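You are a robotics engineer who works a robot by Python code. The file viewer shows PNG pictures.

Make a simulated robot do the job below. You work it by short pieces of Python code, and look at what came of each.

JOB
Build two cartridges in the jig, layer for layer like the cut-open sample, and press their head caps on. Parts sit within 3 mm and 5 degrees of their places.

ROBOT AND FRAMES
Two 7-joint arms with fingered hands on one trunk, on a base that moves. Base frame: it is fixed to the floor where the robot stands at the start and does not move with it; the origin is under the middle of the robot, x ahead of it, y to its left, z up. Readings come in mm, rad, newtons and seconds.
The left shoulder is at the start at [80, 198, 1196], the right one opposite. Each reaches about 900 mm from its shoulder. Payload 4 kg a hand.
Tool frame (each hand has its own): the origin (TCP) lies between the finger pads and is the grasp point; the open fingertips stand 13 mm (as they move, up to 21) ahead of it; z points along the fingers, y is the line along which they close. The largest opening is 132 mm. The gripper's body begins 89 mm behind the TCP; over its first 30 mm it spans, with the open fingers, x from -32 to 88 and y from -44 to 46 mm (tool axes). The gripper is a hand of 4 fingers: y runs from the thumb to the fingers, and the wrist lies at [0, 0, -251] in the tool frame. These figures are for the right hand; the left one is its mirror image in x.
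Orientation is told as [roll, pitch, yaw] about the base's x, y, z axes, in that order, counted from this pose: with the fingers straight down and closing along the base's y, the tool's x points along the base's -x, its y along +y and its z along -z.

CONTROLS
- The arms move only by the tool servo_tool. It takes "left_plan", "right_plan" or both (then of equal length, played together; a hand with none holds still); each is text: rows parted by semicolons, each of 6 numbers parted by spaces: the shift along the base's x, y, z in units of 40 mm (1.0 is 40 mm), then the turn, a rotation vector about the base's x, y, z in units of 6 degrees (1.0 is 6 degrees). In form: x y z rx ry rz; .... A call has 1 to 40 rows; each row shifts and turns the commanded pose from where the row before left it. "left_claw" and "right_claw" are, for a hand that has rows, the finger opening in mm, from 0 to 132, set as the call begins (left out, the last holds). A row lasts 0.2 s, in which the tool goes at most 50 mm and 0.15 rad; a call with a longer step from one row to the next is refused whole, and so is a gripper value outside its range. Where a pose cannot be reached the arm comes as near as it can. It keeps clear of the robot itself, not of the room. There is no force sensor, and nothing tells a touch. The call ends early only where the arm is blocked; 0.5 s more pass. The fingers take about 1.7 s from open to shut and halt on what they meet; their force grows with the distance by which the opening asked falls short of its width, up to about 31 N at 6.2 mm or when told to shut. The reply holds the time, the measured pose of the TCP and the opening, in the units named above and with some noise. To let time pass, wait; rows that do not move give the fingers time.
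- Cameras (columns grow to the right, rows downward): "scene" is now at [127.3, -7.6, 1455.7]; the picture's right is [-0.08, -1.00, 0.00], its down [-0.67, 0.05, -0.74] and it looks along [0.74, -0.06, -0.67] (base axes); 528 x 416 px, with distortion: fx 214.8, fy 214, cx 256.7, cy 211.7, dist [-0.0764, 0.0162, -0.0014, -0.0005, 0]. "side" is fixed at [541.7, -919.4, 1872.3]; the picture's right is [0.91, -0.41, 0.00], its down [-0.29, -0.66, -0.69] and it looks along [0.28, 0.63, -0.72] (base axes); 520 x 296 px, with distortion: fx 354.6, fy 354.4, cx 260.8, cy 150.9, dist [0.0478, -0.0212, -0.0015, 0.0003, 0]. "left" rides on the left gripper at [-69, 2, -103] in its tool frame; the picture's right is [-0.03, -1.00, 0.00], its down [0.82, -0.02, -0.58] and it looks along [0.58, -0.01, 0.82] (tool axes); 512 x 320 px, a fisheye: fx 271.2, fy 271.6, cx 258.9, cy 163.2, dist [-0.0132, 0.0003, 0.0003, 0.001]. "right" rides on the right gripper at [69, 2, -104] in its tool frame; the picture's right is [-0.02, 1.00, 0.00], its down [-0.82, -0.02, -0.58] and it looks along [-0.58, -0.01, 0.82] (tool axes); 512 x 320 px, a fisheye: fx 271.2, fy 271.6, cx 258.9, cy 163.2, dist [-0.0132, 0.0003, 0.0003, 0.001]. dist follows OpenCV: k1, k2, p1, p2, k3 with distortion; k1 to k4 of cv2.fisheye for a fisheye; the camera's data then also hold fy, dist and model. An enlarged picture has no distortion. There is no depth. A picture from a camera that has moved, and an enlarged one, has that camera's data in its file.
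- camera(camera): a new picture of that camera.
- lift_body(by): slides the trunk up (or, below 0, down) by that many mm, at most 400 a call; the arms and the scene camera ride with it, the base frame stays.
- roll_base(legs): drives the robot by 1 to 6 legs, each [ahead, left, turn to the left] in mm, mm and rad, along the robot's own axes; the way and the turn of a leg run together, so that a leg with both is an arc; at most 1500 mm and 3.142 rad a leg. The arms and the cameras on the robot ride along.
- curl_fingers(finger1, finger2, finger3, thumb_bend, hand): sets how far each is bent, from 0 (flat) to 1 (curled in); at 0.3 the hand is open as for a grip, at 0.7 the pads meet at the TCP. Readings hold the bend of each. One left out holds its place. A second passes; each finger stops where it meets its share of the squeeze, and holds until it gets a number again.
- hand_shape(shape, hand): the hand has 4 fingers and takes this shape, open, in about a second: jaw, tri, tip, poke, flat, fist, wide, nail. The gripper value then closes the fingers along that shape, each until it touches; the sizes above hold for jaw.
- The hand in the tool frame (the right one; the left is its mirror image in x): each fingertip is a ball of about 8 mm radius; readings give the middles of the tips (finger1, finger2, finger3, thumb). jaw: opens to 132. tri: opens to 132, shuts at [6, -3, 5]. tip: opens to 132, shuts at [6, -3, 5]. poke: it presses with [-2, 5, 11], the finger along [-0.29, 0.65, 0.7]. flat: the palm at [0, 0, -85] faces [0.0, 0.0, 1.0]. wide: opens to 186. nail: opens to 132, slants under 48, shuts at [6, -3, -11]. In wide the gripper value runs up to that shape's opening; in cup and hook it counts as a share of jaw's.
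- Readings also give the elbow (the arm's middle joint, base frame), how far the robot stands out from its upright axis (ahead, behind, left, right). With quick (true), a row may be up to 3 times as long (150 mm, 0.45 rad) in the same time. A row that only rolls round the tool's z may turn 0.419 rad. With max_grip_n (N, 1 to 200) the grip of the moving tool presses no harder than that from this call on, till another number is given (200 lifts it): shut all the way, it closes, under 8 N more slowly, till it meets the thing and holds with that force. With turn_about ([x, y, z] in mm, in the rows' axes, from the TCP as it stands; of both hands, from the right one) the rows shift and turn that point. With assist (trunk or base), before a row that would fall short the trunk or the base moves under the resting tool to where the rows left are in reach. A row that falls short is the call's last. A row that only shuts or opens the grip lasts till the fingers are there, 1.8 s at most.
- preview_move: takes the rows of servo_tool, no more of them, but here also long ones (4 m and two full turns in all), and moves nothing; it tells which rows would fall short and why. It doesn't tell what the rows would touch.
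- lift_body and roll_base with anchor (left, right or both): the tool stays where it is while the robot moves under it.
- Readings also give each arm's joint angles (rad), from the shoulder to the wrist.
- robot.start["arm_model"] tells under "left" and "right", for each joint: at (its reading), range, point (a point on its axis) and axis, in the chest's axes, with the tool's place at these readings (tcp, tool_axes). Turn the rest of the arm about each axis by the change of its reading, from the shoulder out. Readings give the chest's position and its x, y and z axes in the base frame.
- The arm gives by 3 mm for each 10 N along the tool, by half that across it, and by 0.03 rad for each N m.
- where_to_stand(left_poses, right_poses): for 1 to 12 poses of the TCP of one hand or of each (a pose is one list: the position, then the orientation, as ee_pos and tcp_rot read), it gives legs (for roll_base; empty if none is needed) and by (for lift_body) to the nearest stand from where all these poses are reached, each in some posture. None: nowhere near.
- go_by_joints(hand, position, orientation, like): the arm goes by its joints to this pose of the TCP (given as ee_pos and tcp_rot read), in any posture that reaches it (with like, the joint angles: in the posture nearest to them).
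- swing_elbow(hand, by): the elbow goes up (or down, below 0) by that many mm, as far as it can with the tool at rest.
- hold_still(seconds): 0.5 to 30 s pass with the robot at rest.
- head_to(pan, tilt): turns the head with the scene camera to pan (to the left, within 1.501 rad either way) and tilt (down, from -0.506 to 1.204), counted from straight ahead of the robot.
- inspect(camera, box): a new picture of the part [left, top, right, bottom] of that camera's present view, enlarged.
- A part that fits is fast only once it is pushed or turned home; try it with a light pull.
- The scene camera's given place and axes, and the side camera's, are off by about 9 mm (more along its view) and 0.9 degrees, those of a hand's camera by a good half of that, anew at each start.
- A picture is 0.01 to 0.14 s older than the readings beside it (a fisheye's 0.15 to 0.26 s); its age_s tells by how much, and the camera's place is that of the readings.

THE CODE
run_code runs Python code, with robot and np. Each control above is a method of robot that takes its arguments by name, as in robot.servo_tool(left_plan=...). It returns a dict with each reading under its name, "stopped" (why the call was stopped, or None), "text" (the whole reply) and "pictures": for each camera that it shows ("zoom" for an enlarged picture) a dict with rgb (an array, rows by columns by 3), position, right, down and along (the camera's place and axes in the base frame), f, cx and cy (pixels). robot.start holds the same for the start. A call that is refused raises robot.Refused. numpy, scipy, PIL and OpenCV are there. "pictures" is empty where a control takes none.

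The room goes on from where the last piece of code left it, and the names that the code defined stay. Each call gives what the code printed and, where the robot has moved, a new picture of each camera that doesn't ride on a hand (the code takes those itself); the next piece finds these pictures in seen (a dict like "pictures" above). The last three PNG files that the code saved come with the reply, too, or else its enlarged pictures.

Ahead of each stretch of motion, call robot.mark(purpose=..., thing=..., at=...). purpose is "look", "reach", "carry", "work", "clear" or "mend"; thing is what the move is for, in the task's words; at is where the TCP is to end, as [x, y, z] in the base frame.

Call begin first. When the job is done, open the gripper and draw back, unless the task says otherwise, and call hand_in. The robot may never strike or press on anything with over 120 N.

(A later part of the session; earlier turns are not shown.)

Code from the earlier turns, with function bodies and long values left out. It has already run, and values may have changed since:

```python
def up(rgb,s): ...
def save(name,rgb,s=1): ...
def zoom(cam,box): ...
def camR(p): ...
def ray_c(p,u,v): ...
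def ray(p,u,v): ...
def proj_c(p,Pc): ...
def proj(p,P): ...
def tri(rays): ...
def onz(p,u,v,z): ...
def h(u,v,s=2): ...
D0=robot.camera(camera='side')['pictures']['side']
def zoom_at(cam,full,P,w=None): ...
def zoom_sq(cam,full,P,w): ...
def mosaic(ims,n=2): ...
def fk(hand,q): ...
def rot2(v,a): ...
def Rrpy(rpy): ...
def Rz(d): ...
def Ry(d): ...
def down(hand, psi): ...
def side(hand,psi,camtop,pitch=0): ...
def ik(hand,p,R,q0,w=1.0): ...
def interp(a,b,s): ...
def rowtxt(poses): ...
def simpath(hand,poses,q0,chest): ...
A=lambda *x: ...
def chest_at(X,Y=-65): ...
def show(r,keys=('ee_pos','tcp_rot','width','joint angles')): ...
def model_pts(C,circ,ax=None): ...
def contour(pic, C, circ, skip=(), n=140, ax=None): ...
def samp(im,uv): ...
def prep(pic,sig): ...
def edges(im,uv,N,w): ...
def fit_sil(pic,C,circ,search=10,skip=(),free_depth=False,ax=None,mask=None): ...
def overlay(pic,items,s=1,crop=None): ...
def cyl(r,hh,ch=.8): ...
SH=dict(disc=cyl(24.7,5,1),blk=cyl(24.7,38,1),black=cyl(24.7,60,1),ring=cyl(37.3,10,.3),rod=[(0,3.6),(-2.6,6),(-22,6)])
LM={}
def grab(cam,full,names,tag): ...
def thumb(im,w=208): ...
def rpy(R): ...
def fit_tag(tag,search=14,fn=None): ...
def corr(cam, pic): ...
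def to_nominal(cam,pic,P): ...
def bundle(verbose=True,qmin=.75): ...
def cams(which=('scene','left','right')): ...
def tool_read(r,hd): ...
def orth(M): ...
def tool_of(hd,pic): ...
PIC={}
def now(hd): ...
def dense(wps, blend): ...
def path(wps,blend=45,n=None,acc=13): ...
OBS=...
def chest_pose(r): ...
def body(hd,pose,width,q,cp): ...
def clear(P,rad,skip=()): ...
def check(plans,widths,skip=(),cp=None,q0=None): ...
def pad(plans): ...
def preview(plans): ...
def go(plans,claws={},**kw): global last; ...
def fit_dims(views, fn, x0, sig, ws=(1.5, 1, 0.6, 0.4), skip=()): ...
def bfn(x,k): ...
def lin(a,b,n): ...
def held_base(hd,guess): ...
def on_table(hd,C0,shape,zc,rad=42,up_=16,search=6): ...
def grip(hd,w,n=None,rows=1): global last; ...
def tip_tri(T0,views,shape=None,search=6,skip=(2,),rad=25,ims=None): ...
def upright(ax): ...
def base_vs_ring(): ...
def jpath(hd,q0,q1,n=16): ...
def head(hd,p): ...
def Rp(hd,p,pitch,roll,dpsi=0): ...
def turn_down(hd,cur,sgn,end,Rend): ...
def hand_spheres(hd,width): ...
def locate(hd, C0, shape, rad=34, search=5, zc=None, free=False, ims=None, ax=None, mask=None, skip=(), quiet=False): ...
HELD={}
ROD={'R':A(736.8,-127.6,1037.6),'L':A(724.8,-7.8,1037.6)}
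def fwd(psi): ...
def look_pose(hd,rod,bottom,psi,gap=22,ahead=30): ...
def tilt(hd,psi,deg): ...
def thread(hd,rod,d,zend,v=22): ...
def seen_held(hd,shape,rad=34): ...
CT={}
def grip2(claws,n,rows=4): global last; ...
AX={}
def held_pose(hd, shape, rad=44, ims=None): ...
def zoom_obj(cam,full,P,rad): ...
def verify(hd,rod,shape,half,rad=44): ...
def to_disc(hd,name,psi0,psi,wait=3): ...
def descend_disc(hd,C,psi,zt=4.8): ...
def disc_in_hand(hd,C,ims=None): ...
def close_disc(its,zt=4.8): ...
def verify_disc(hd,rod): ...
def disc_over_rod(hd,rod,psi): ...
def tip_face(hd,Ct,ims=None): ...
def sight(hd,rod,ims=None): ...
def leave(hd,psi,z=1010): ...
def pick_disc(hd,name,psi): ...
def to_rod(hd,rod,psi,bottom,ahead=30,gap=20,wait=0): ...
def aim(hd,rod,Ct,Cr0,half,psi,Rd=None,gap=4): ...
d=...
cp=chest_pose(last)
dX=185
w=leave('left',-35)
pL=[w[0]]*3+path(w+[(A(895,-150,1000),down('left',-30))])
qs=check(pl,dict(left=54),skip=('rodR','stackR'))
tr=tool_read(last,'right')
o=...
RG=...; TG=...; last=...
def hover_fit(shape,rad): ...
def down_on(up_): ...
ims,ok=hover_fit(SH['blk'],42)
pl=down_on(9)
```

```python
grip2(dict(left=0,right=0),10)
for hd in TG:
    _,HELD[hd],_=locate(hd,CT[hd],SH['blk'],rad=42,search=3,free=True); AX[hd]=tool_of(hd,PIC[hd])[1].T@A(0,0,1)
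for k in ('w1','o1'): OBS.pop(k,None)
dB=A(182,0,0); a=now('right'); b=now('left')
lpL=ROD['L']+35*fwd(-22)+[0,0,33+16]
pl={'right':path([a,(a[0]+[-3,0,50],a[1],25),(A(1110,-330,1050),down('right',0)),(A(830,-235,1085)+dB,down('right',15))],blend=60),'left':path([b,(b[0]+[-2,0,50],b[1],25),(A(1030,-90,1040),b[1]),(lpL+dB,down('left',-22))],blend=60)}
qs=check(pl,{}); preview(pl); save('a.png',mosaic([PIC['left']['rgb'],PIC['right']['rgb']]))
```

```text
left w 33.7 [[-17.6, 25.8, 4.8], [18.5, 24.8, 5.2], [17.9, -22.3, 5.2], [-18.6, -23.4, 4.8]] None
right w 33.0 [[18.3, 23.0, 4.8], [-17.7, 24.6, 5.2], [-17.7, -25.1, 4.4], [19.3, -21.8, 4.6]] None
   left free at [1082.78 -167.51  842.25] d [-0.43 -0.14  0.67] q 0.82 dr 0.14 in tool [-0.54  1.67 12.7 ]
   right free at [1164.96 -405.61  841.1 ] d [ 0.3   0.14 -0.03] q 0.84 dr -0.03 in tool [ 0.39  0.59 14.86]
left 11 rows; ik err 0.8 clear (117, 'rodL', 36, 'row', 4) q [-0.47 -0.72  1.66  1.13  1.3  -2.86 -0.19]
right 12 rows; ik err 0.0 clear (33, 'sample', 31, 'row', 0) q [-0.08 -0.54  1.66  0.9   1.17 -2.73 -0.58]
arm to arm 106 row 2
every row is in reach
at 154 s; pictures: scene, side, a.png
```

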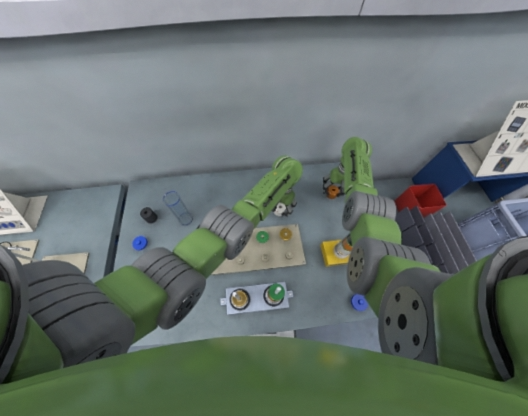

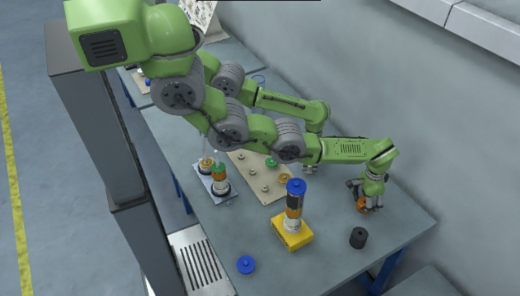

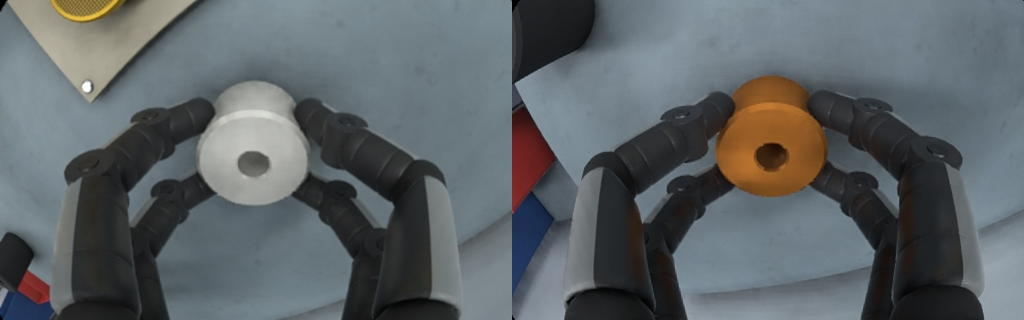

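```python
dB=A(196,0,0); lpL=ROD['L']+35*fwd(-22)+[0,0,32+15]
pl={'right':path([a,(a[0]+[-3,0,50],a[1],25),(A(1110,-330,1050),down('right',0)),(A(830,-235,1085)+dB,down('right',15))],blend=60),'left':path([b,(b[0]+[-2,0,50],b[1],25),(A(1030,-90,1040),b[1]),(lpL+dB,down('left',-22))],blend=60)}
qs=check(pl,{})
if preview(pl):
    robot.mark(purpose='carry',thing='white block and orange block to the jig',at=lpL.tolist())
    go(pl); ok=last['stopped'] is None
    for hd in TG: _,_,q=held_pose(hd,SH['blk']); ok&=q>.6
    if ok:
        last=robot.roll_base(legs=[[-194,0,0]]); last=robot.hold_still(seconds=1.5); show(last)
        now('left'); now('right'); ims=[]
        Cd,an,q=held_pose('left',SH['blk'],ims=ims); Ct,Cr0,ok=sight('left','L',ims); print(ok)
        save('a.png',mosaic(ims,3))
```

```text
left 11 rows; ik err 0.0 clear (117, 'rodL', 36, 'row', 4) q [-0.45 -0.66  1.66  1.05  1.25 -2.81 -0.25]
right 12 rows; ik err 0.0 clear (33, 'sample', 31, 'row', 0) q [-0.08 -0.46  1.63  0.84  1.15 -2.7  -0.61]
arm to arm 106 row 2
every row is in reach
t 157.7 stopped None chest z 1425.3
  right [1023.93 -234.97 1086.15] err [-2.07  0.03  1.15] rot err mrad [-3.8   2.82  0.92] w 32.9 q [-0.079, -0.415, 1.511, 0.967, 1.307, -2.878, -0.447]
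  left [ 952.24  -20.93 1084.33] err [-1.01 -0.01 -0.27] rot err mrad [ 5.23 -0.82  3.66] w 33.8 q [-0.461, -0.646, 1.632, 1.059, 1.244, -2.812, -0.241]
   left held [-0.88  1.25 12.43] shift [-0.34 -0.42 -0.27] axis (deg) [ 0.04 -0.47] was [ 0.05 -0.41] q 0.81 e 0.09
   right held [ 0.3   0.85 14.86] shift [-0.09  0.26 -0.  ] axis (deg) [0.74 0.32] was [0.39 0.2 ] q 0.86 e 0.01
t 161.4 stopped None base [367.5, -65.0, -0.006] chest [367.2, -65.3, 1425.6]
left [757.6, -21.0, 1083.9] [-0.006, -0.002, 2.761] 33.6 [-0.461, -0.646, 1.632, 1.059, 1.244, -2.812, -0.241]
right [829.9, -234.6, 1086.8] [-0.002, 0.004, 0.262] 32.9 [-0.079, -0.415, 1.511, 0.967, 1.307, -2.878, -0.447]
   left held [-0.87  1.28 12.51] shift [-0.33 -0.39 -0.19] axis (deg) [ 0.37 -0.09] was [ 0.04 -0.41] q 0.80 e 0.09
   left level at [ 723.93   -8.37 1037.6 ] d [-0.87 -0.57  0.  ] q 0.75 dr -0.10 in tool [-35.23   0.34  47.47]
   face shift [ 1.15 -0.35  0.  ]
   left level at [724.95  -9.61 837.61] d [ 0.37 -1.53  0.  ] q 0.93 dr -0.37 in tool [-33.6    2.13 247.45]
  tip-ring [  0.13   0.89 199.99]
True
at 161 s; pictures: scene, side, a.png
```

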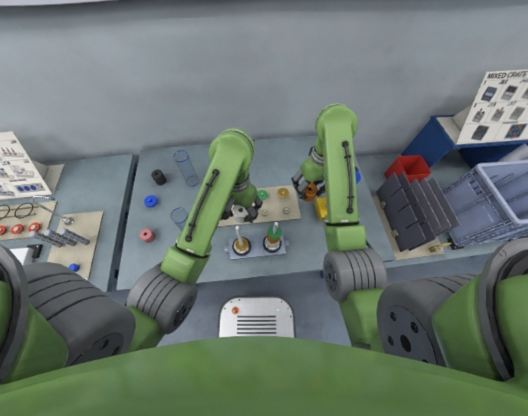

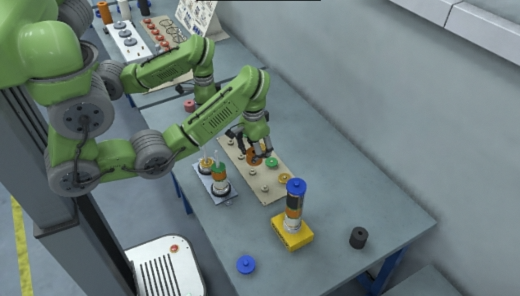

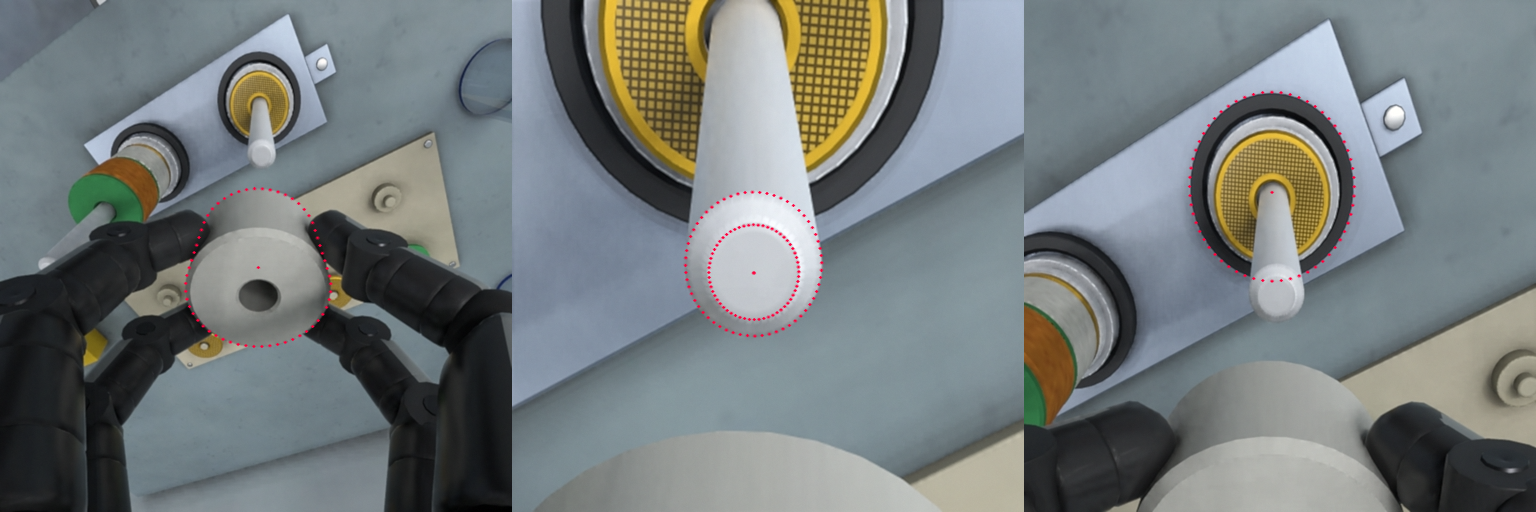

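```python
def set_held(hd,Cd,an):
    t,R=tool_of(hd,PIC[hd]); HELD[hd]=R.T@(Cd-t); AX[hd]=R.T@an; return upright(an)@R
Rd=set_held('left',Cd,an)
robot.mark(purpose='carry',thing='white block onto the left rod',at=(ROD['L']+[0,0,-76]).tolist())
aim('left','L',Ct,Cr0,19,-22,Rd=Rd); d=verify('left','L',SH['blk'],19)
```

```text
t 163.1 stopped None chest z 1425.6
  left [ 725.21   -7.99 1074.12] err [-1.06 -0.09  1.  ] rot err mrad [-0.17  2.58  0.08] w 33.6 q [-0.469, -0.815, 1.616, 1.239, 1.215, -2.78, -0.262]
   left held [-0.77  1.26 12.42] shift [ 0.1  -0.02 -0.09] axis (deg) [ 0.21 -0.32] was [0.15 0.01] q 0.77 e 0.09
   left level at [725.44  -9.85 837.61] d [ 0.85 -1.77  0.  ] q 0.93 dr -0.30 in tool [  0.17   2.8  236.51]
tip - underside [ 1.55 -0.23 -5.09]
at 163 s; pictures: scene, side, a.png
```

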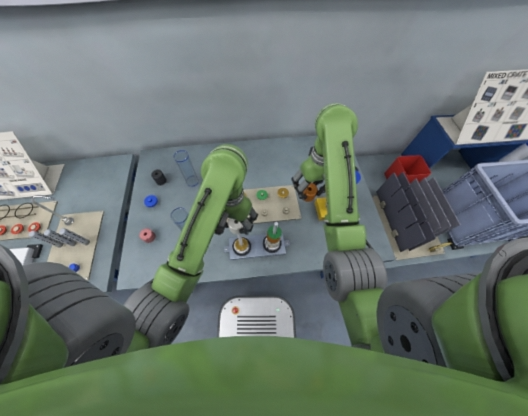

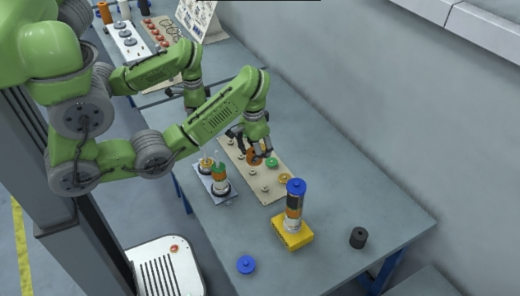

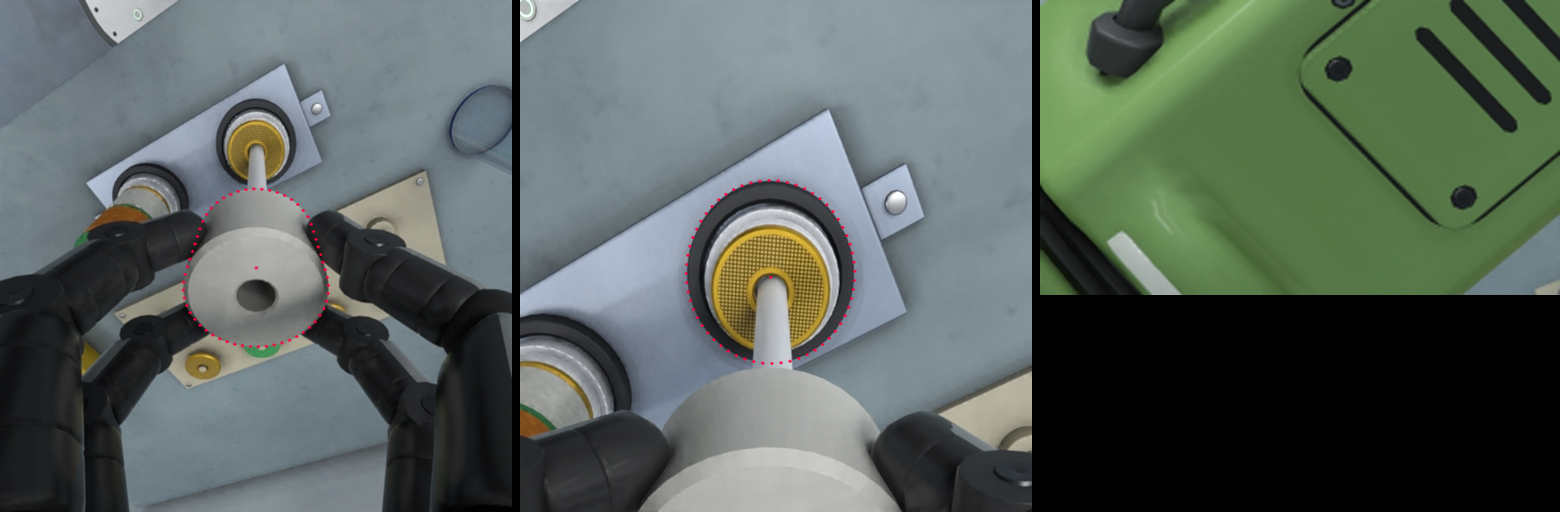

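```python
thread('left','L',d*.85,0,v=18); ims=[]; Cd,an,q=held_pose('left',SH['blk'],ims=ims); ims.append(PIC['left']['rgb']); save('a.png',mosaic(ims))
OBS['stackL']=(724.8,-7.8,25,906)
pl={'left':to_disc('left','n1',-22,-8)}; check({'left':pl['left'][5:]},dict(left=52)); check(pl,dict(left=52),skip=('rodL','stackL')); preview(pl)
```

```text
t 165.8 stopped None chest z 1425.4
  left [727.58  -6.99 959.86] err [ 1.05  1.2  -1.74] rot err mrad [ 3.29 -1.8  -0.53] w 33.4 q [-0.471, -0.663, 1.169, 1.34, 0.852, -2.33, -0.618]
   left held [-0.96  1.33 12.43] shift [-0.09  0.05 -0.08] axis (deg) [ 0.3  -0.23] was [ 0.04 -0.18] q 0.74 e 0.09
left 13 rows; ik err 0.0 clear (16, 'rodL', 6, 'row', 1) q [-0.07  0.25  0.6   0.73  0.63 -1.93 -1.01]
arm to arm 106 row 2
left 18 rows; ik err 0.0 clear (43, 'stackR', 19, 'row', 0) q [-0.07  0.25  0.6   0.73  0.63 -1.93 -1.01]
arm to arm 106 row 7
every row is in reach
at 166 s; pictures: scene, side, a.png
```

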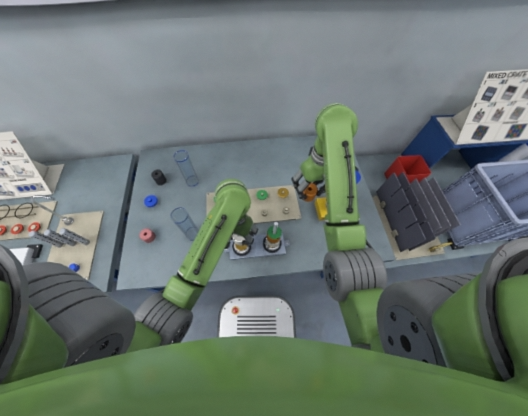

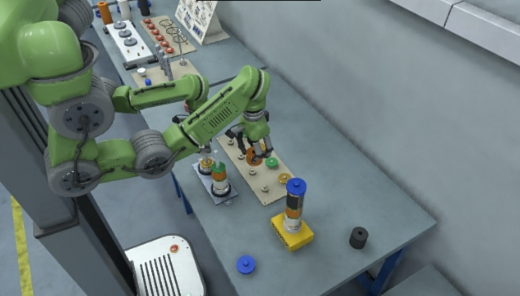

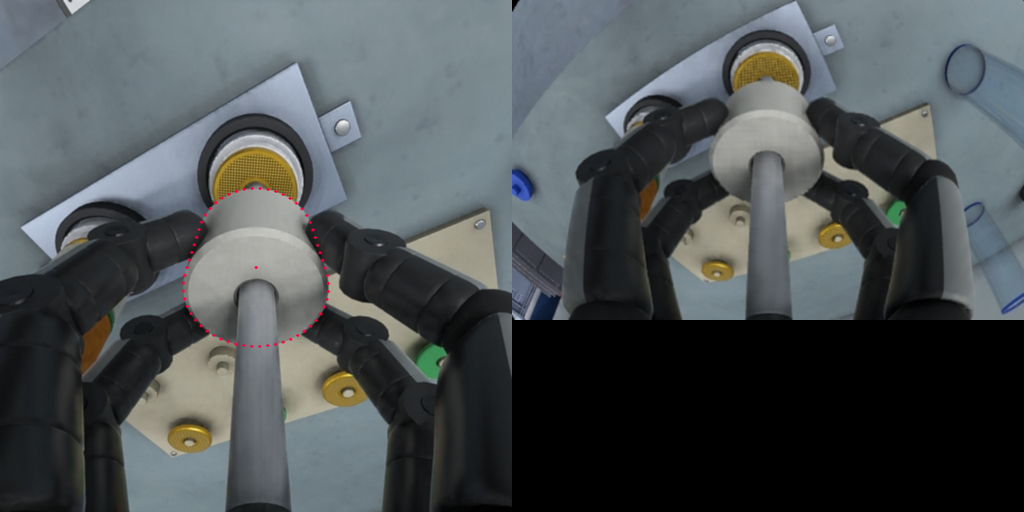

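```python
robot.mark(purpose='reach',thing='green disc',at=(LM['n1'][0]+[0,0,4]).tolist())
go(pl,dict(left=52))
if not last['stopped']: pick_disc('left','n1',-8)
save('b.png',zoom_sq('side',D0,A(730,-68,900),36)['rgb'],2)
```

```text
t 170.5 stopped None chest z 1420.3
  left [940.21  93.53 896.46] err [-0.44 -0.93  0.06] rot err mrad [ 2.15 -2.62 -0.8 ] w 52.5 q [-0.077, 0.216, 0.646, 0.738, 0.635, -1.948, -0.997]
   left level at [940.91  92.92 844.41] d [ 0.26 -1.55  0.  ] q 1.00 dr 0.02 in tool [ 0.66  0.64 52.06]
   left free at [940.75  92.95 844.81] d [-0.16  0.03  0.41] q 0.99 dr 0.05 in tool [ 0.5   0.63 51.65]
t 171.8 stopped None chest z 1420.3
  left [940.32  93.36 850.32] err [-0.51  0.42  0.91] rot err mrad [-6.93  2.08 -1.4 ] w 52.5 q [-0.073, 0.3, 0.497, 0.67, 0.555, -1.765, -1.091]
   left level at [941.88  93.37 844.61] d [1.04 0.44 0.  ] q 0.88 dr 0.25 in tool [ 1.54 -0.28  5.7 ]
   left free at [940.64  93.53 846.57] d [-0.2   0.6   1.96] q 0.93 dr 0.25 in tool [ 0.29 -0.24  3.74]
[ 0.73 -0.26  4.43]
t 173.7 stopped None chest z 1420.3
  left [941.25  92.48 849.65] err [ 0.2  -0.78 -0.67] rot err mrad [-2.42 -0.13  1.04] w 35.5 q [-0.073, 0.305, 0.494, 0.667, 0.553, -1.763, -1.091]
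   left free at [940.67  91.73 845.86] d [-0.56 -0.71  0.71] q 0.83 dr 0.13 in tool [-0.46  0.79  3.8 ]
[[-18.5, 24.6, 5.1], [17.9, 24.3, 5.2], [17.6, -24.2, 5.1], [-18.5, -23.2, 4.0]]
at 174 s; pictures: scene, side, a.png, b.png
```

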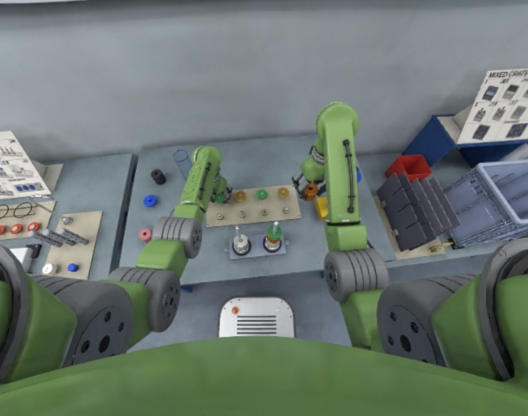

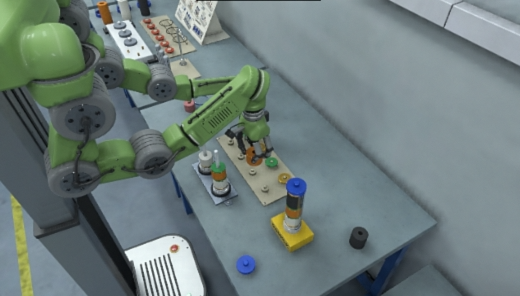

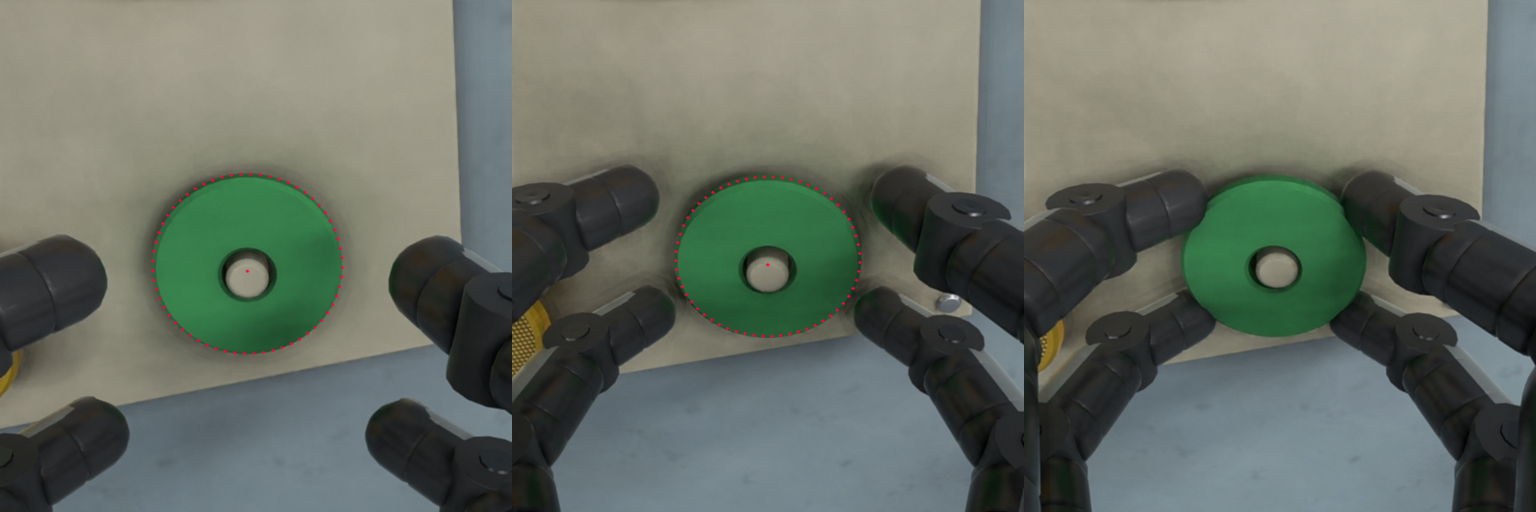

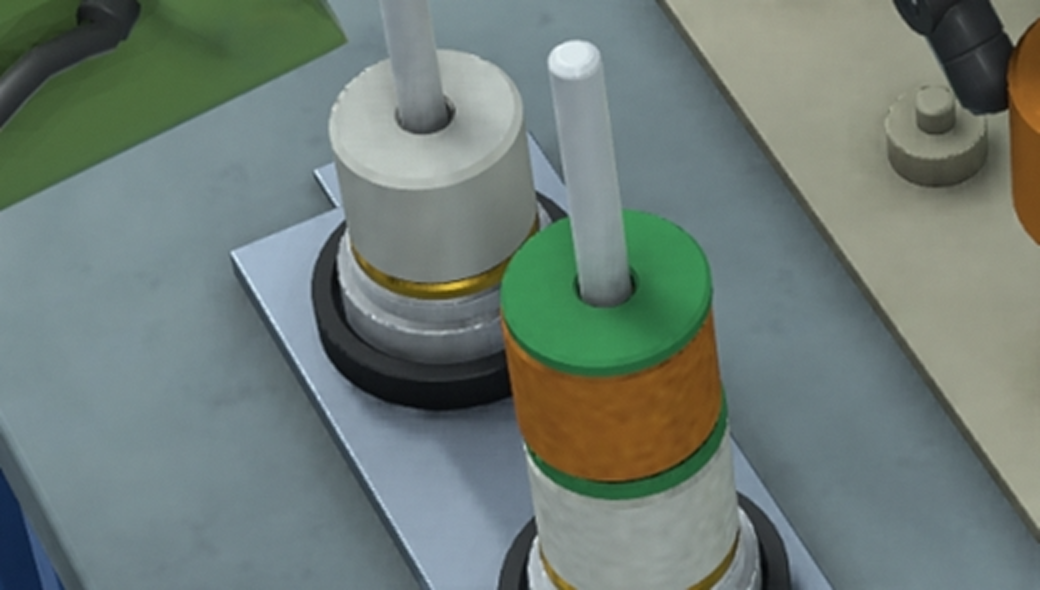

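```python
pl={'left':to_rod('left','L',-18,6.5)}; check(pl,{})
if preview(pl):
    robot.mark(purpose='carry',thing='green disc onto the left rod',at=(ROD['L']+[0,0,-76]).tolist())
    go(pl); d=disc_over_rod('left','L',-18)
```

```text
left 15 rows; ik err 0.0 clear (21, 'rodL', 0, 'row', 13) q [-0.45 -0.71  1.66  1.04  1.09 -2.64 -0.33]
arm to arm 100 row 11
every row is in reach
t 177.2 stopped None chest z 1421.7
  left [ 755.77  -17.24 1065.77] err [ 2.44 -0.17  1.67] rot err mrad [ 6.15 -1.34  0.84] w 35.5 q [-0.456, -0.663, 1.587, 1.089, 1.147, -2.705, -0.276]
   left free at [ 755.1   -17.87 1061.96] d [ 0.01 -0.04 -0.01] q 0.78 dr 0.00 in tool [-0.44  0.83  3.81]
  shift [0.02 0.04 0.01]
   left level at [ 724.62   -8.13 1037.6 ] d [-0.18 -0.33  0.  ] q 0.75 dr -0.05 in tool [-32.42   1.11  28.18]
   face shift [ 1.   -0.35  0.  ]
   left level at [725.6   -9.41 837.61] d [ 1.02 -1.33  0.  ] q 0.78 dr -0.19 in tool [-30.97   3.27 228.16]
  tip-ring [  0.02   0.93 199.99]
t 178.9 stopped None chest z 1421.7
  left [ 725.16   -7.05 1046.15] err [-1.13  0.8  -1.77] rot err mrad [1.91 1.31 1.43] w 36.1 q [-0.471, -0.803, 1.539, 1.255, 1.1, -2.649, -0.305]
   left free at [ 724.73   -7.48 1042.16] d [ 0.24  0.19 -0.17] q 0.82 dr -0.04 in tool [-0.27  0.57  3.98]
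   left level at [725.88  -8.55 837.61] d [ 1.29 -0.47  0.  ] q 0.71 dr -0.38 in tool [  1.66   2.8  208.52]
tip - part [ 1.17 -0.14 -4.56]
at 179 s; pictures: scene, side, a.png
```

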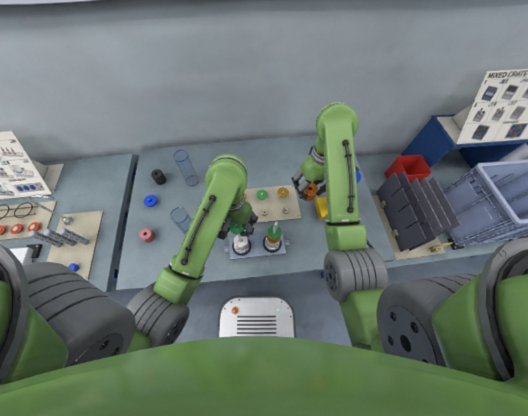

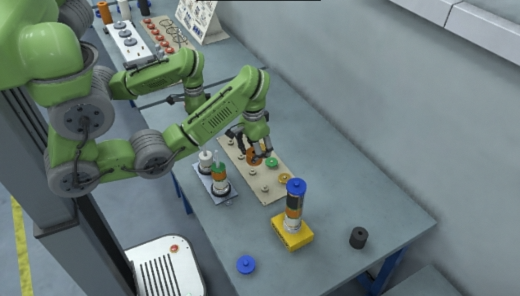

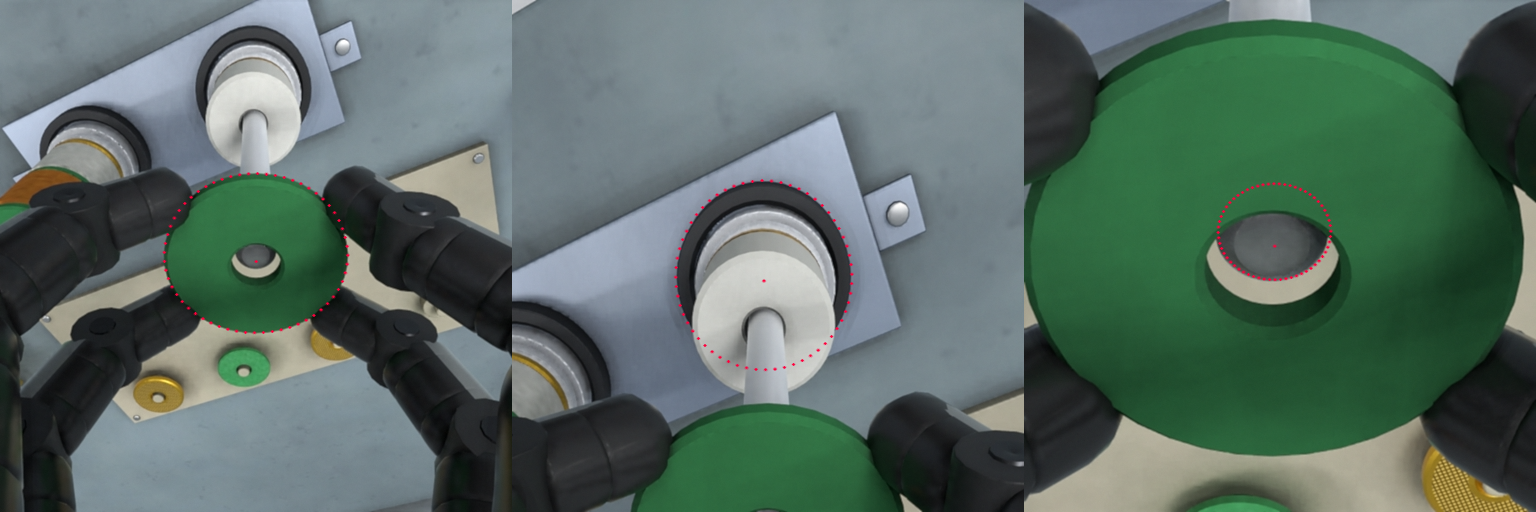

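```python
thread('left','L',d,0); seen_held('left',SH['disc'])
OBS['stackL']=(724.8,-7.8,25,911)
w=leave('left',-18,1015); pL=[w[0]]*3+path(w+[(A(870,120,1065),down('left',0)),(A(925,375,1045),down('left',20))])
a=now('right'); Rr=down('right',35); lp=(ROD['L']+35*fwd(35)+[0,0,34+15],Rr)
pr=path([a,(A(815,-60,1090),down('right',28)),(lp[0]+[25,5,2],Rr),lp+(25,)])
for wait in (7,9):
    pl={'left':pL,'right':[a]*wait+pr+[pr[-1]]*2}; qs=check(pl,dict(left=54),skip=('rodL',))
check({'left':[pL[-1]],'right':lin(lp,(A(724.8,-7.8,960),Rr),5)},dict(left=54),skip=('rodL','stackL'),q0=qs); check({'left':pL[5:]},dict(left=54)); preview(pl)
```

```text
t 181.2 stopped None chest z 1421.7
  left [725.82  -7.36 963.16] err [-0.5  -0.17  1.56] rot err mrad [-1.64  0.23 -0.58] w 36.1 q [-0.469, -0.67, 1.187, 1.337, 0.876, -2.363, -0.531]
   left free at [725.35  -7.79 959.17] d [ 0.2   0.19 -0.18] q 0.71 dr -0.03 in tool [-0.31  0.58  3.99]
  shift in hand [ 0.13 -0.24  0.18]
left 19 rows; ik err 0.0 clear (39, 'stackL', 6, 'row', 0) q [ 0.47  0.4   0.8   0.66  0.9  -2.38 -0.79]
right 19 rows; ik err 0.0 clear (60, 'rodR', 18, 'row', 11) q [-0.73 -0.27  1.48  0.83  1.2  -2.76 -0.25]
arm to arm 107 row 7
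left 19 rows; ik err 0.0 clear (39, 'stackL', 6, 'row', 0) q [ 0.47  0.4   0.8   0.66  0.9  -2.38 -0.79]
right 21 rows; ik err 0.0 clear (60, 'rodR', 18, 'row', 13) q [-0.73 -0.27  1.48  0.83  1.2  -2.76 -0.25]
arm to arm 107 row 7
left 0 rows; ik err 0.0 clear (113, 't2', 19, 'row', 0) q [ 0.47  0.4   0.8   0.66  0.9  -2.38 -0.79]
right 5 rows; ik err 0.0 clear (49, 'stackR', 14, 'row', 5) q [-0.74 -0.36  1.05  1.17  0.89 -2.37 -0.56]
arm to arm 129 row 3
left 14 rows; ik err 0.0 clear (19, 'rodL', 6, 'row', 1) q [ 0.47  0.4   0.81  0.66  0.9  -2.38 -0.79]
arm to arm 107 row 2
every row is in reach
at 181 s; pictures: scene, side, a.png
```

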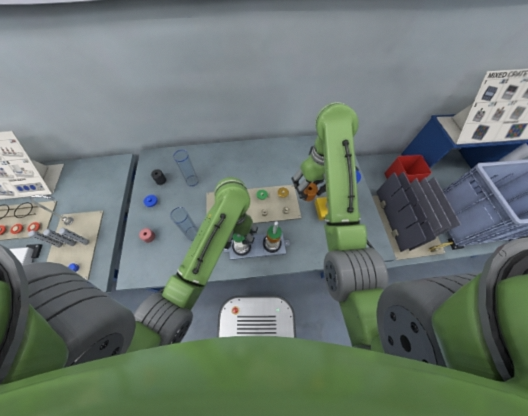

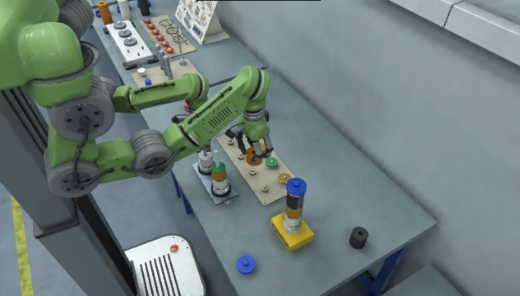

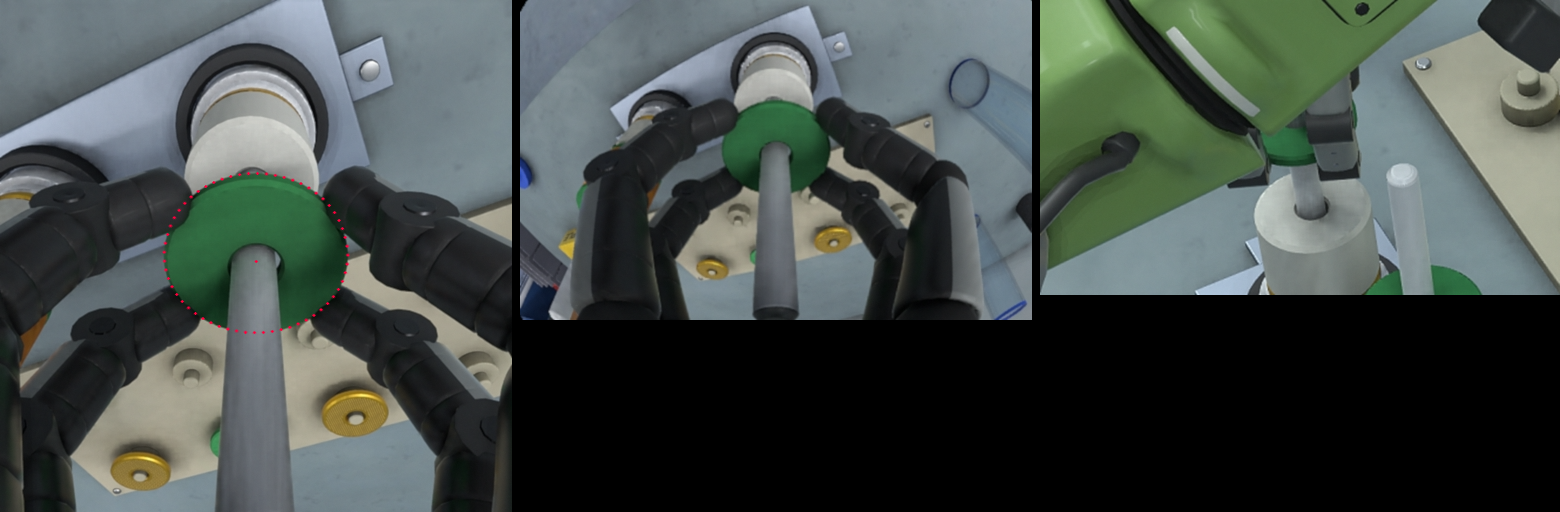

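```python
pl={'left':pL,'right':[a]*7+pr+[pr[-1]]*2}
robot.mark(purpose='carry',thing='orange block onto the left rod',at=(ROD['L']+[0,0,-76]).tolist())
go(pl,dict(left=54)); ims=[]
Cd,an,q=held_pose('right',SH['blk'],ims=ims); Ct,Cr0,ok=sight('right','L',ims); save('b.png',mosaic(ims,3))
if ok and q>.6 and not last['stopped']:
    Rd=set_held('right',Cd,an); aim('right','L',Ct,Cr0,19,35,Rd=Rd); d=verify('right','L',SH['blk'],19)
```

```text
t 187.1 stopped None chest z 1421.9
  left [ 925.21  376.41 1045.74] err [0.21 1.41 0.74] rot err mrad [-2.14 -4.51  1.41] w 53.2 q [0.473, 0.363, 0.895, 0.588, 0.869, -2.334, -0.826]
  right [ 754.95   13.73 1085.78] err [ 1.48  1.46 -0.82] rot err mrad [-3.49 -1.86 -0.95] w 33.0 q [-0.733, -0.297, 1.539, 0.768, 1.138, -2.691, -0.312]
   right held [ 0.12  0.62 14.96] shift [-0.27  0.03  0.1 ] axis (deg) [-0.1   0.13] was [0.12 0.26] q 0.84 e 0.09
   right level at [ 723.24   -9.7  1037.6 ] d [-1.56 -1.9   0.  ] q 0.98 dr -0.00 in tool [39.4  -0.86 48.2 ]
   face shift [-0.05  0.1   0.  ]
   right level at [723.79 -10.18 837.61] d [-0.8 -2.1  0. ] q 0.87 dr -0.41 in tool [ 39.13  -0.78 248.19]
  tip-ring [ -0.6    0.57 199.99]
t 189.0 stopped None chest z 1421.9
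  right [ 724.11  -12.21 1076.61] err [ 0.46 -2.18  1.05] rot err mrad [-0.66 -1.34 -0.02] w 32.9 q [-0.738, -0.531, 1.627, 0.913, 1.131, -2.684, -0.312]
   right held [ 0.19  0.67 14.96] shift [ 0.07  0.04 -0.  ] axis (deg) [-0.11  0.26] was [-0.08  0.04] q 0.84 e 0.09
   right level at [724.79  -9.86 837.61] d [ 0.2  -1.78  0.  ] q 0.73 dr -0.31 in tool [ -1.9    2.11 239.  ]
tip - underside [ 0.56  2.6  -5.05]
at 189 s; pictures: scene, side, b.png, a.png
```

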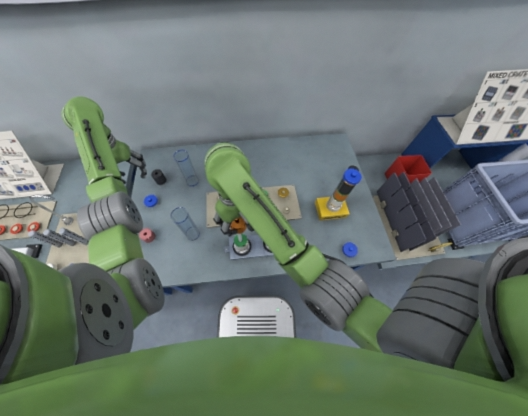

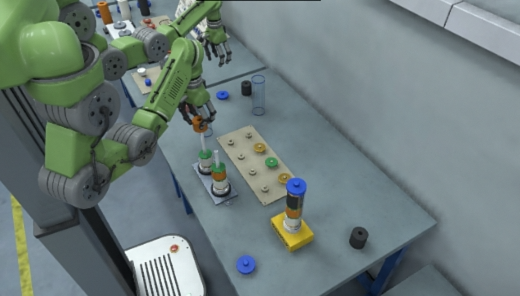

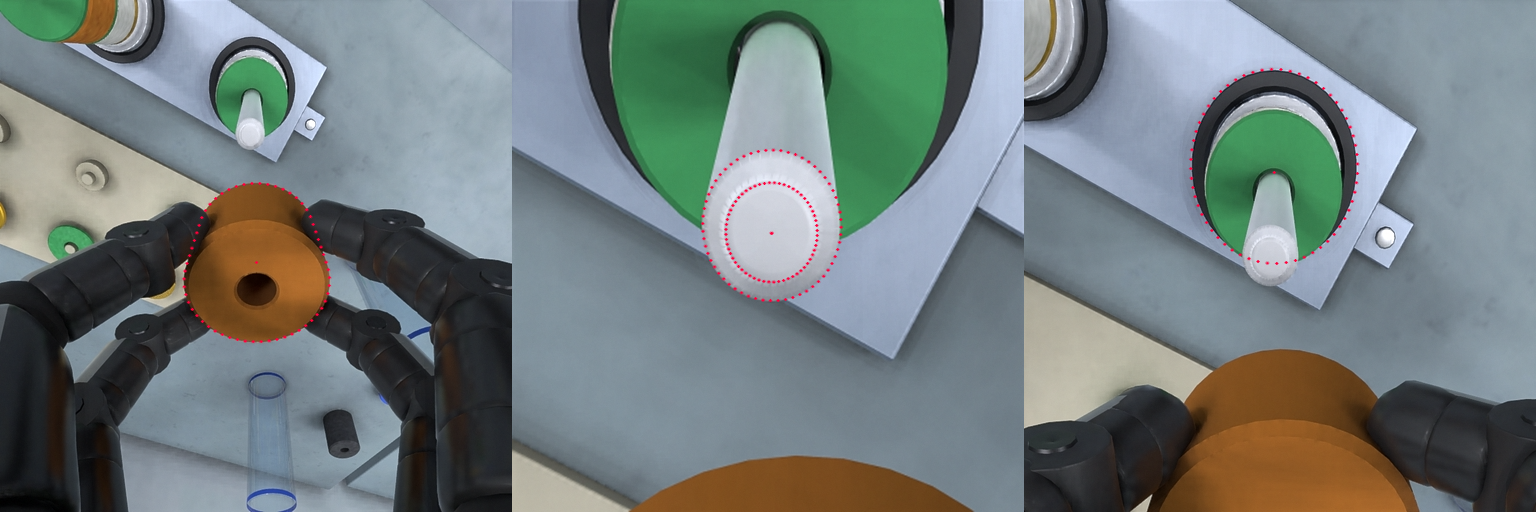

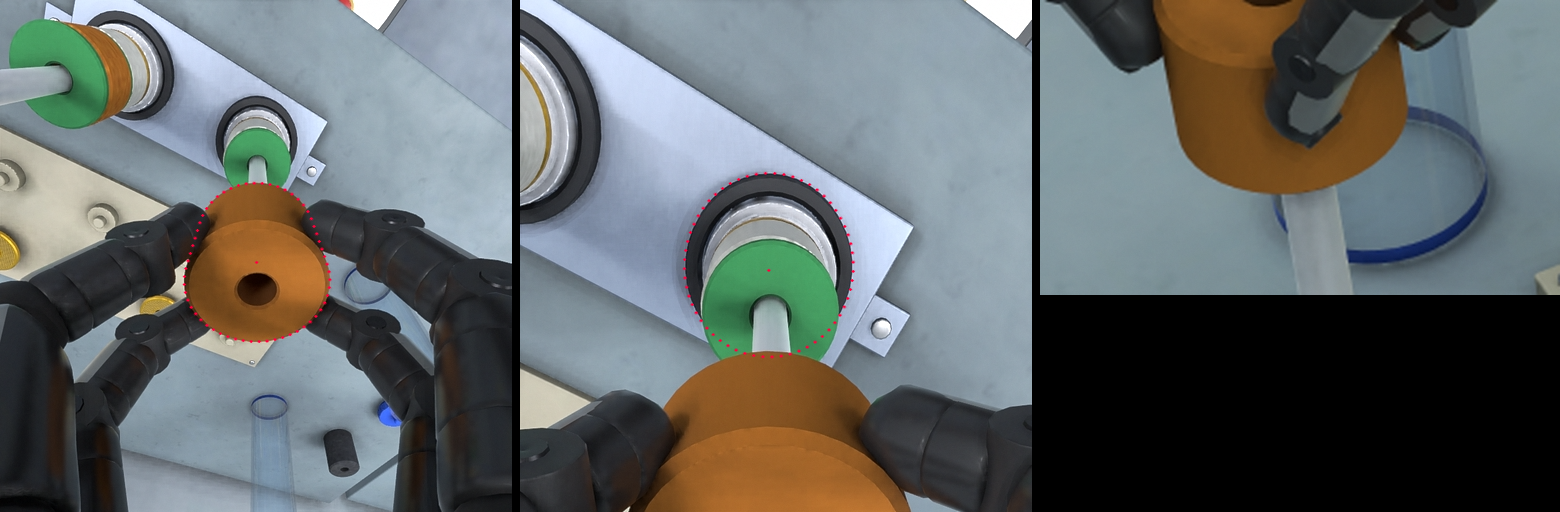

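```python
def rod_offset(c,P,z0,z1,r=6.):
    # offset of the rod's axis from the vertical through P, across the view
    d=P-c['position']; n=np.cross([0,0,1],d); n/=np.linalg.norm(n); im=prep(c,.8); offs=[]
    s=np.arange(-12,12.01,.1)
    for z in np.linspace(z0,z1,14):
        V=samp(im,proj(c,A(*P[:2],z)+s[:,None]*n)[None])[0]; g=np.r_[np.zeros(3),np.linalg.norm(V[6:]-V[:-6],axis=1),np.zeros(3)]
        best=max(((np.sqrt(g[i])+np.sqrt(g[i+k]),s[i]+k*.05) for k in range(int(20*r)-4,int(20*r)+5) for i in range(len(s)-k)))
        offs.append(best[1])
    offs=np.array(offs); return n,float(np.median(offs)),float(np.median(abs(offs-np.median(offs))))
def direct(hd,shape,half,zr_hand,zr_side,other='side'):
    Cd,an,q=held_pose(hd,shape); B=Cd-half*an
    c=corr(hd,zoom_obj(hd,PIC[hd],A(*B[:2],np.mean(zr_hand)),30)); n1,o1,s1=rod_offset(c,B,*zr_hand); print('  hand',n1,'%.2f +- %.2f'%(o1,s1))
    full=D0 if other=='side' else robot.camera(camera=other)['pictures'][other]
    c=corr(other,zoom_sq(other,full,B-[0,0,12],26)); C2,q2,dr=fit_sil(c,Cd,shape,4,ax=an); B2=C2-half*an
    n2,o2,s2=rod_offset(c,B2,*zr_side); print('  ',other,n2,'%.2f +- %.2f'%(o2,s2),'q %.2f dr %.2f'%(q2,dr),C2-Cd)
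    dd=np.linalg.solve(np.array([n1[:2],n2[:2]]),[o1,o2]); print('  direct offset',dd); save('a.png',overlay(c,[(C2,shape,(),an)]),2); return A(*dd,0)
d2=direct('right',SH['blk'],19,(918,950),(975,1005))
```

```text
right held [ 0.13  0.67 15.02] shift [0.01 0.05 0.06] axis (deg) [-0.    0.47] was [-0.08  0.04] q 0.81 e 0.08
  hand [-0.56  0.83  0.  ] 1.35 +- 0.00
   side [-0.98  0.19  0.  ] -0.70 +- 0.05 q 0.66 dr -0.13 [-0.49  0.79  0.79]
  direct offset [1.2  2.44]
at 189 s; pictures: a.png
```

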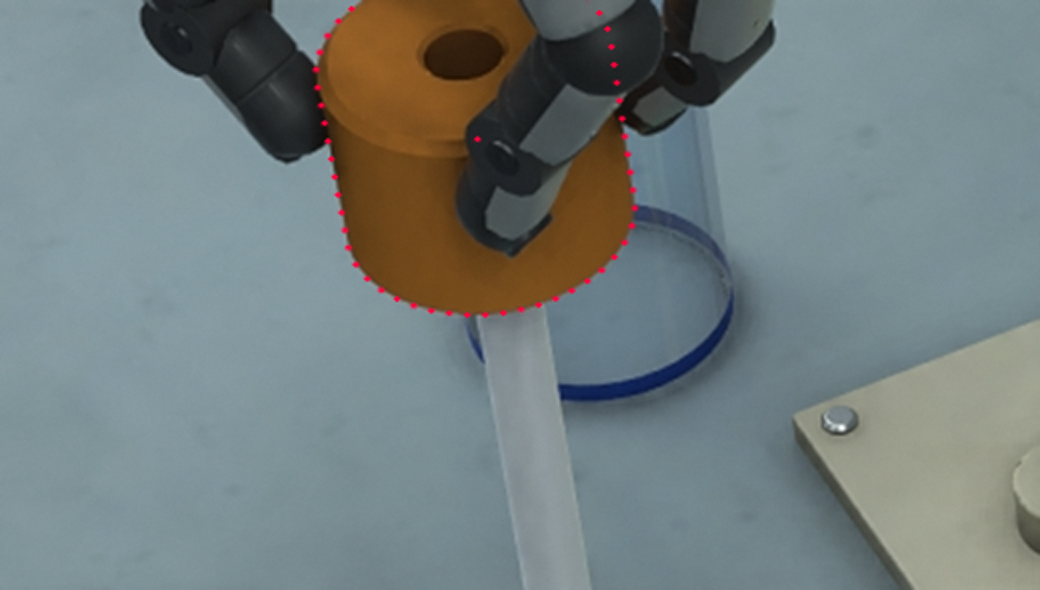

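```python
thread('right','L',(d+d2)/2,0,v=18); ims=[]; Cd,an,q=held_pose('right',SH['blk'],ims=ims); ims.append(PIC['right']['rgb']); save('a.png',mosaic(ims))
OBS['stackL']=(724.8,-7.8,25,949)
pl={'right':to_disc('right','n3',35,20)}; check({'right':pl['right'][5:]},dict(right=52)); check(pl,dict(right=52),skip=('rodL','stackL')); preview(pl+0 if False else pl)
a_=pl['right'][-1]; preview({'right':pl['right']+[(a_[0]-[0,0,48],a_[1])]})
```

```text
t 191.7 stopped None chest z 1421.9
  right [724.68  -8.58 962.57] err [-0.31  1.11  0.97] rot err mrad [ 5.18  2.24 -0.14] w 32.8 q [-0.738, -0.435, 1.182, 1.084, 0.845, -2.304, -0.602]
   right held [ 0.22  0.63 14.9 ] shift [ 0.1   0.   -0.06] axis (deg) [0.28 0.02] was [ 0.05 -0.26] q 0.74 e 0.09
right 13 rows; ik err 0.0 clear (18, 'rodL', 18, 'row', 1) q [-0.32  0.51  0.44  0.55  0.57 -1.81 -1.04]
arm to arm 128 row 2
right 18 rows; ik err 0.0 clear (43, 'stackR', 13, 'row', 0) q [-0.32  0.51  0.44  0.56  0.57 -1.81 -1.04]
arm to arm 128 row 7
every row is in reach
every row is in reach
at 192 s; pictures: scene, side, a.png
```

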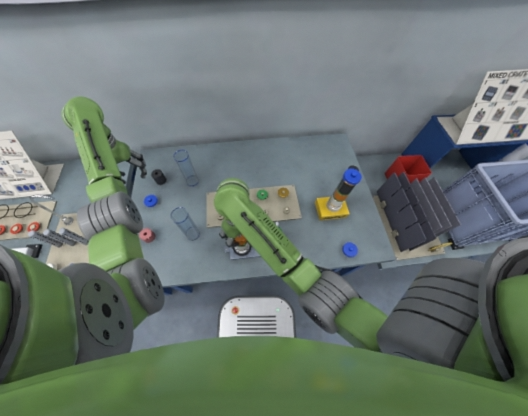

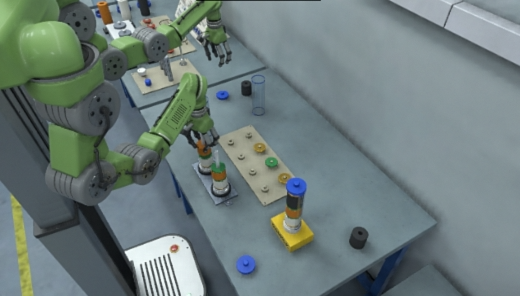

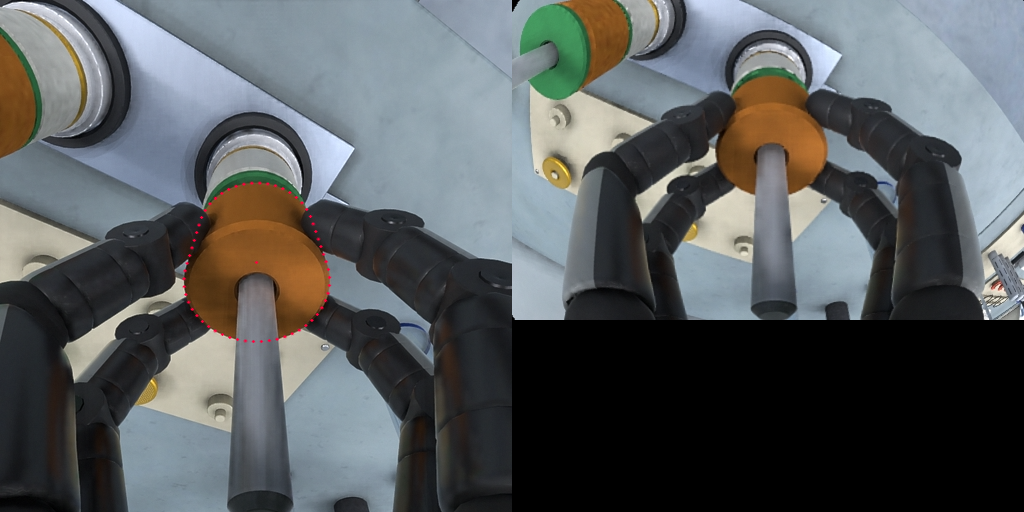

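```python
robot.mark(purpose='reach',thing='green disc',at=(LM['n3'][0]+[0,0,4]).tolist())
go(pl,dict(right=52))
if not last['stopped']: pick_disc('right','n3',20)
```

```text
t 196.4 stopped None chest z 1423.6
  right [958.66 -91.55 896.58] err [ 0.65 -0.28  0.1 ] rot err mrad [-2.18 -1.95  3.1 ] w 52.7 q [-0.325, 0.49, 0.445, 0.572, 0.567, -1.817, -1.031]
   right level at [957.62 -92.78 844.49] d [-0.38 -1.51  0.  ] q 0.98 dr 0.15 in tool [ 1.45 -0.65 52.1 ]
   right free at [957.28 -92.92 845.36] d [-0.34 -0.14  0.87] q 1.00 dr 0.11 in tool [ 1.82 -0.67 51.22]
t 198.0 stopped None chest z 1423.6
  right [956.61 -93.63 847.46] err [-0.83 -0.78 -2.27] rot err mrad [-0.9   0.36 -6.19] w 52.7 q [-0.321, 0.604, 0.26, 0.487, 0.478, -1.609, -1.117]
   right level at [956.24 -93.24 844.92] d [-1.21 -0.39  0.  ] q 1.00 dr -0.07 in tool [0.22 0.5  2.53]
   right free at [956.81 -93.02 843.9 ] d [-0.63 -0.18 -1.02] q 1.00 dr -0.07 in tool [-0.39  0.5   3.55]
[-0.18  0.5   3.2 ]
t 199.1 stopped None chest z 1423.6
  right [957.69 -93.29 848.31] err [ 1.07  0.33 -0.13] rot err mrad [-2.97 -0.16  2.17] w 37.3 q [-0.323, 0.599, 0.265, 0.49, 0.48, -1.614, -1.114]
   right free at [958.07 -92.8  843.74] d [ 0.39  0.51 -0.07] q 0.87 dr -0.05 in tool [-0.54  0.35  4.57]
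[[18.2, 24.5, 3.8], [-17.7, 25.7, 4.5], [-18.0, -27.2, 6.0], [17.3, -25.0, 4.0]]
at 199 s; pictures: scene, side, a.png
```

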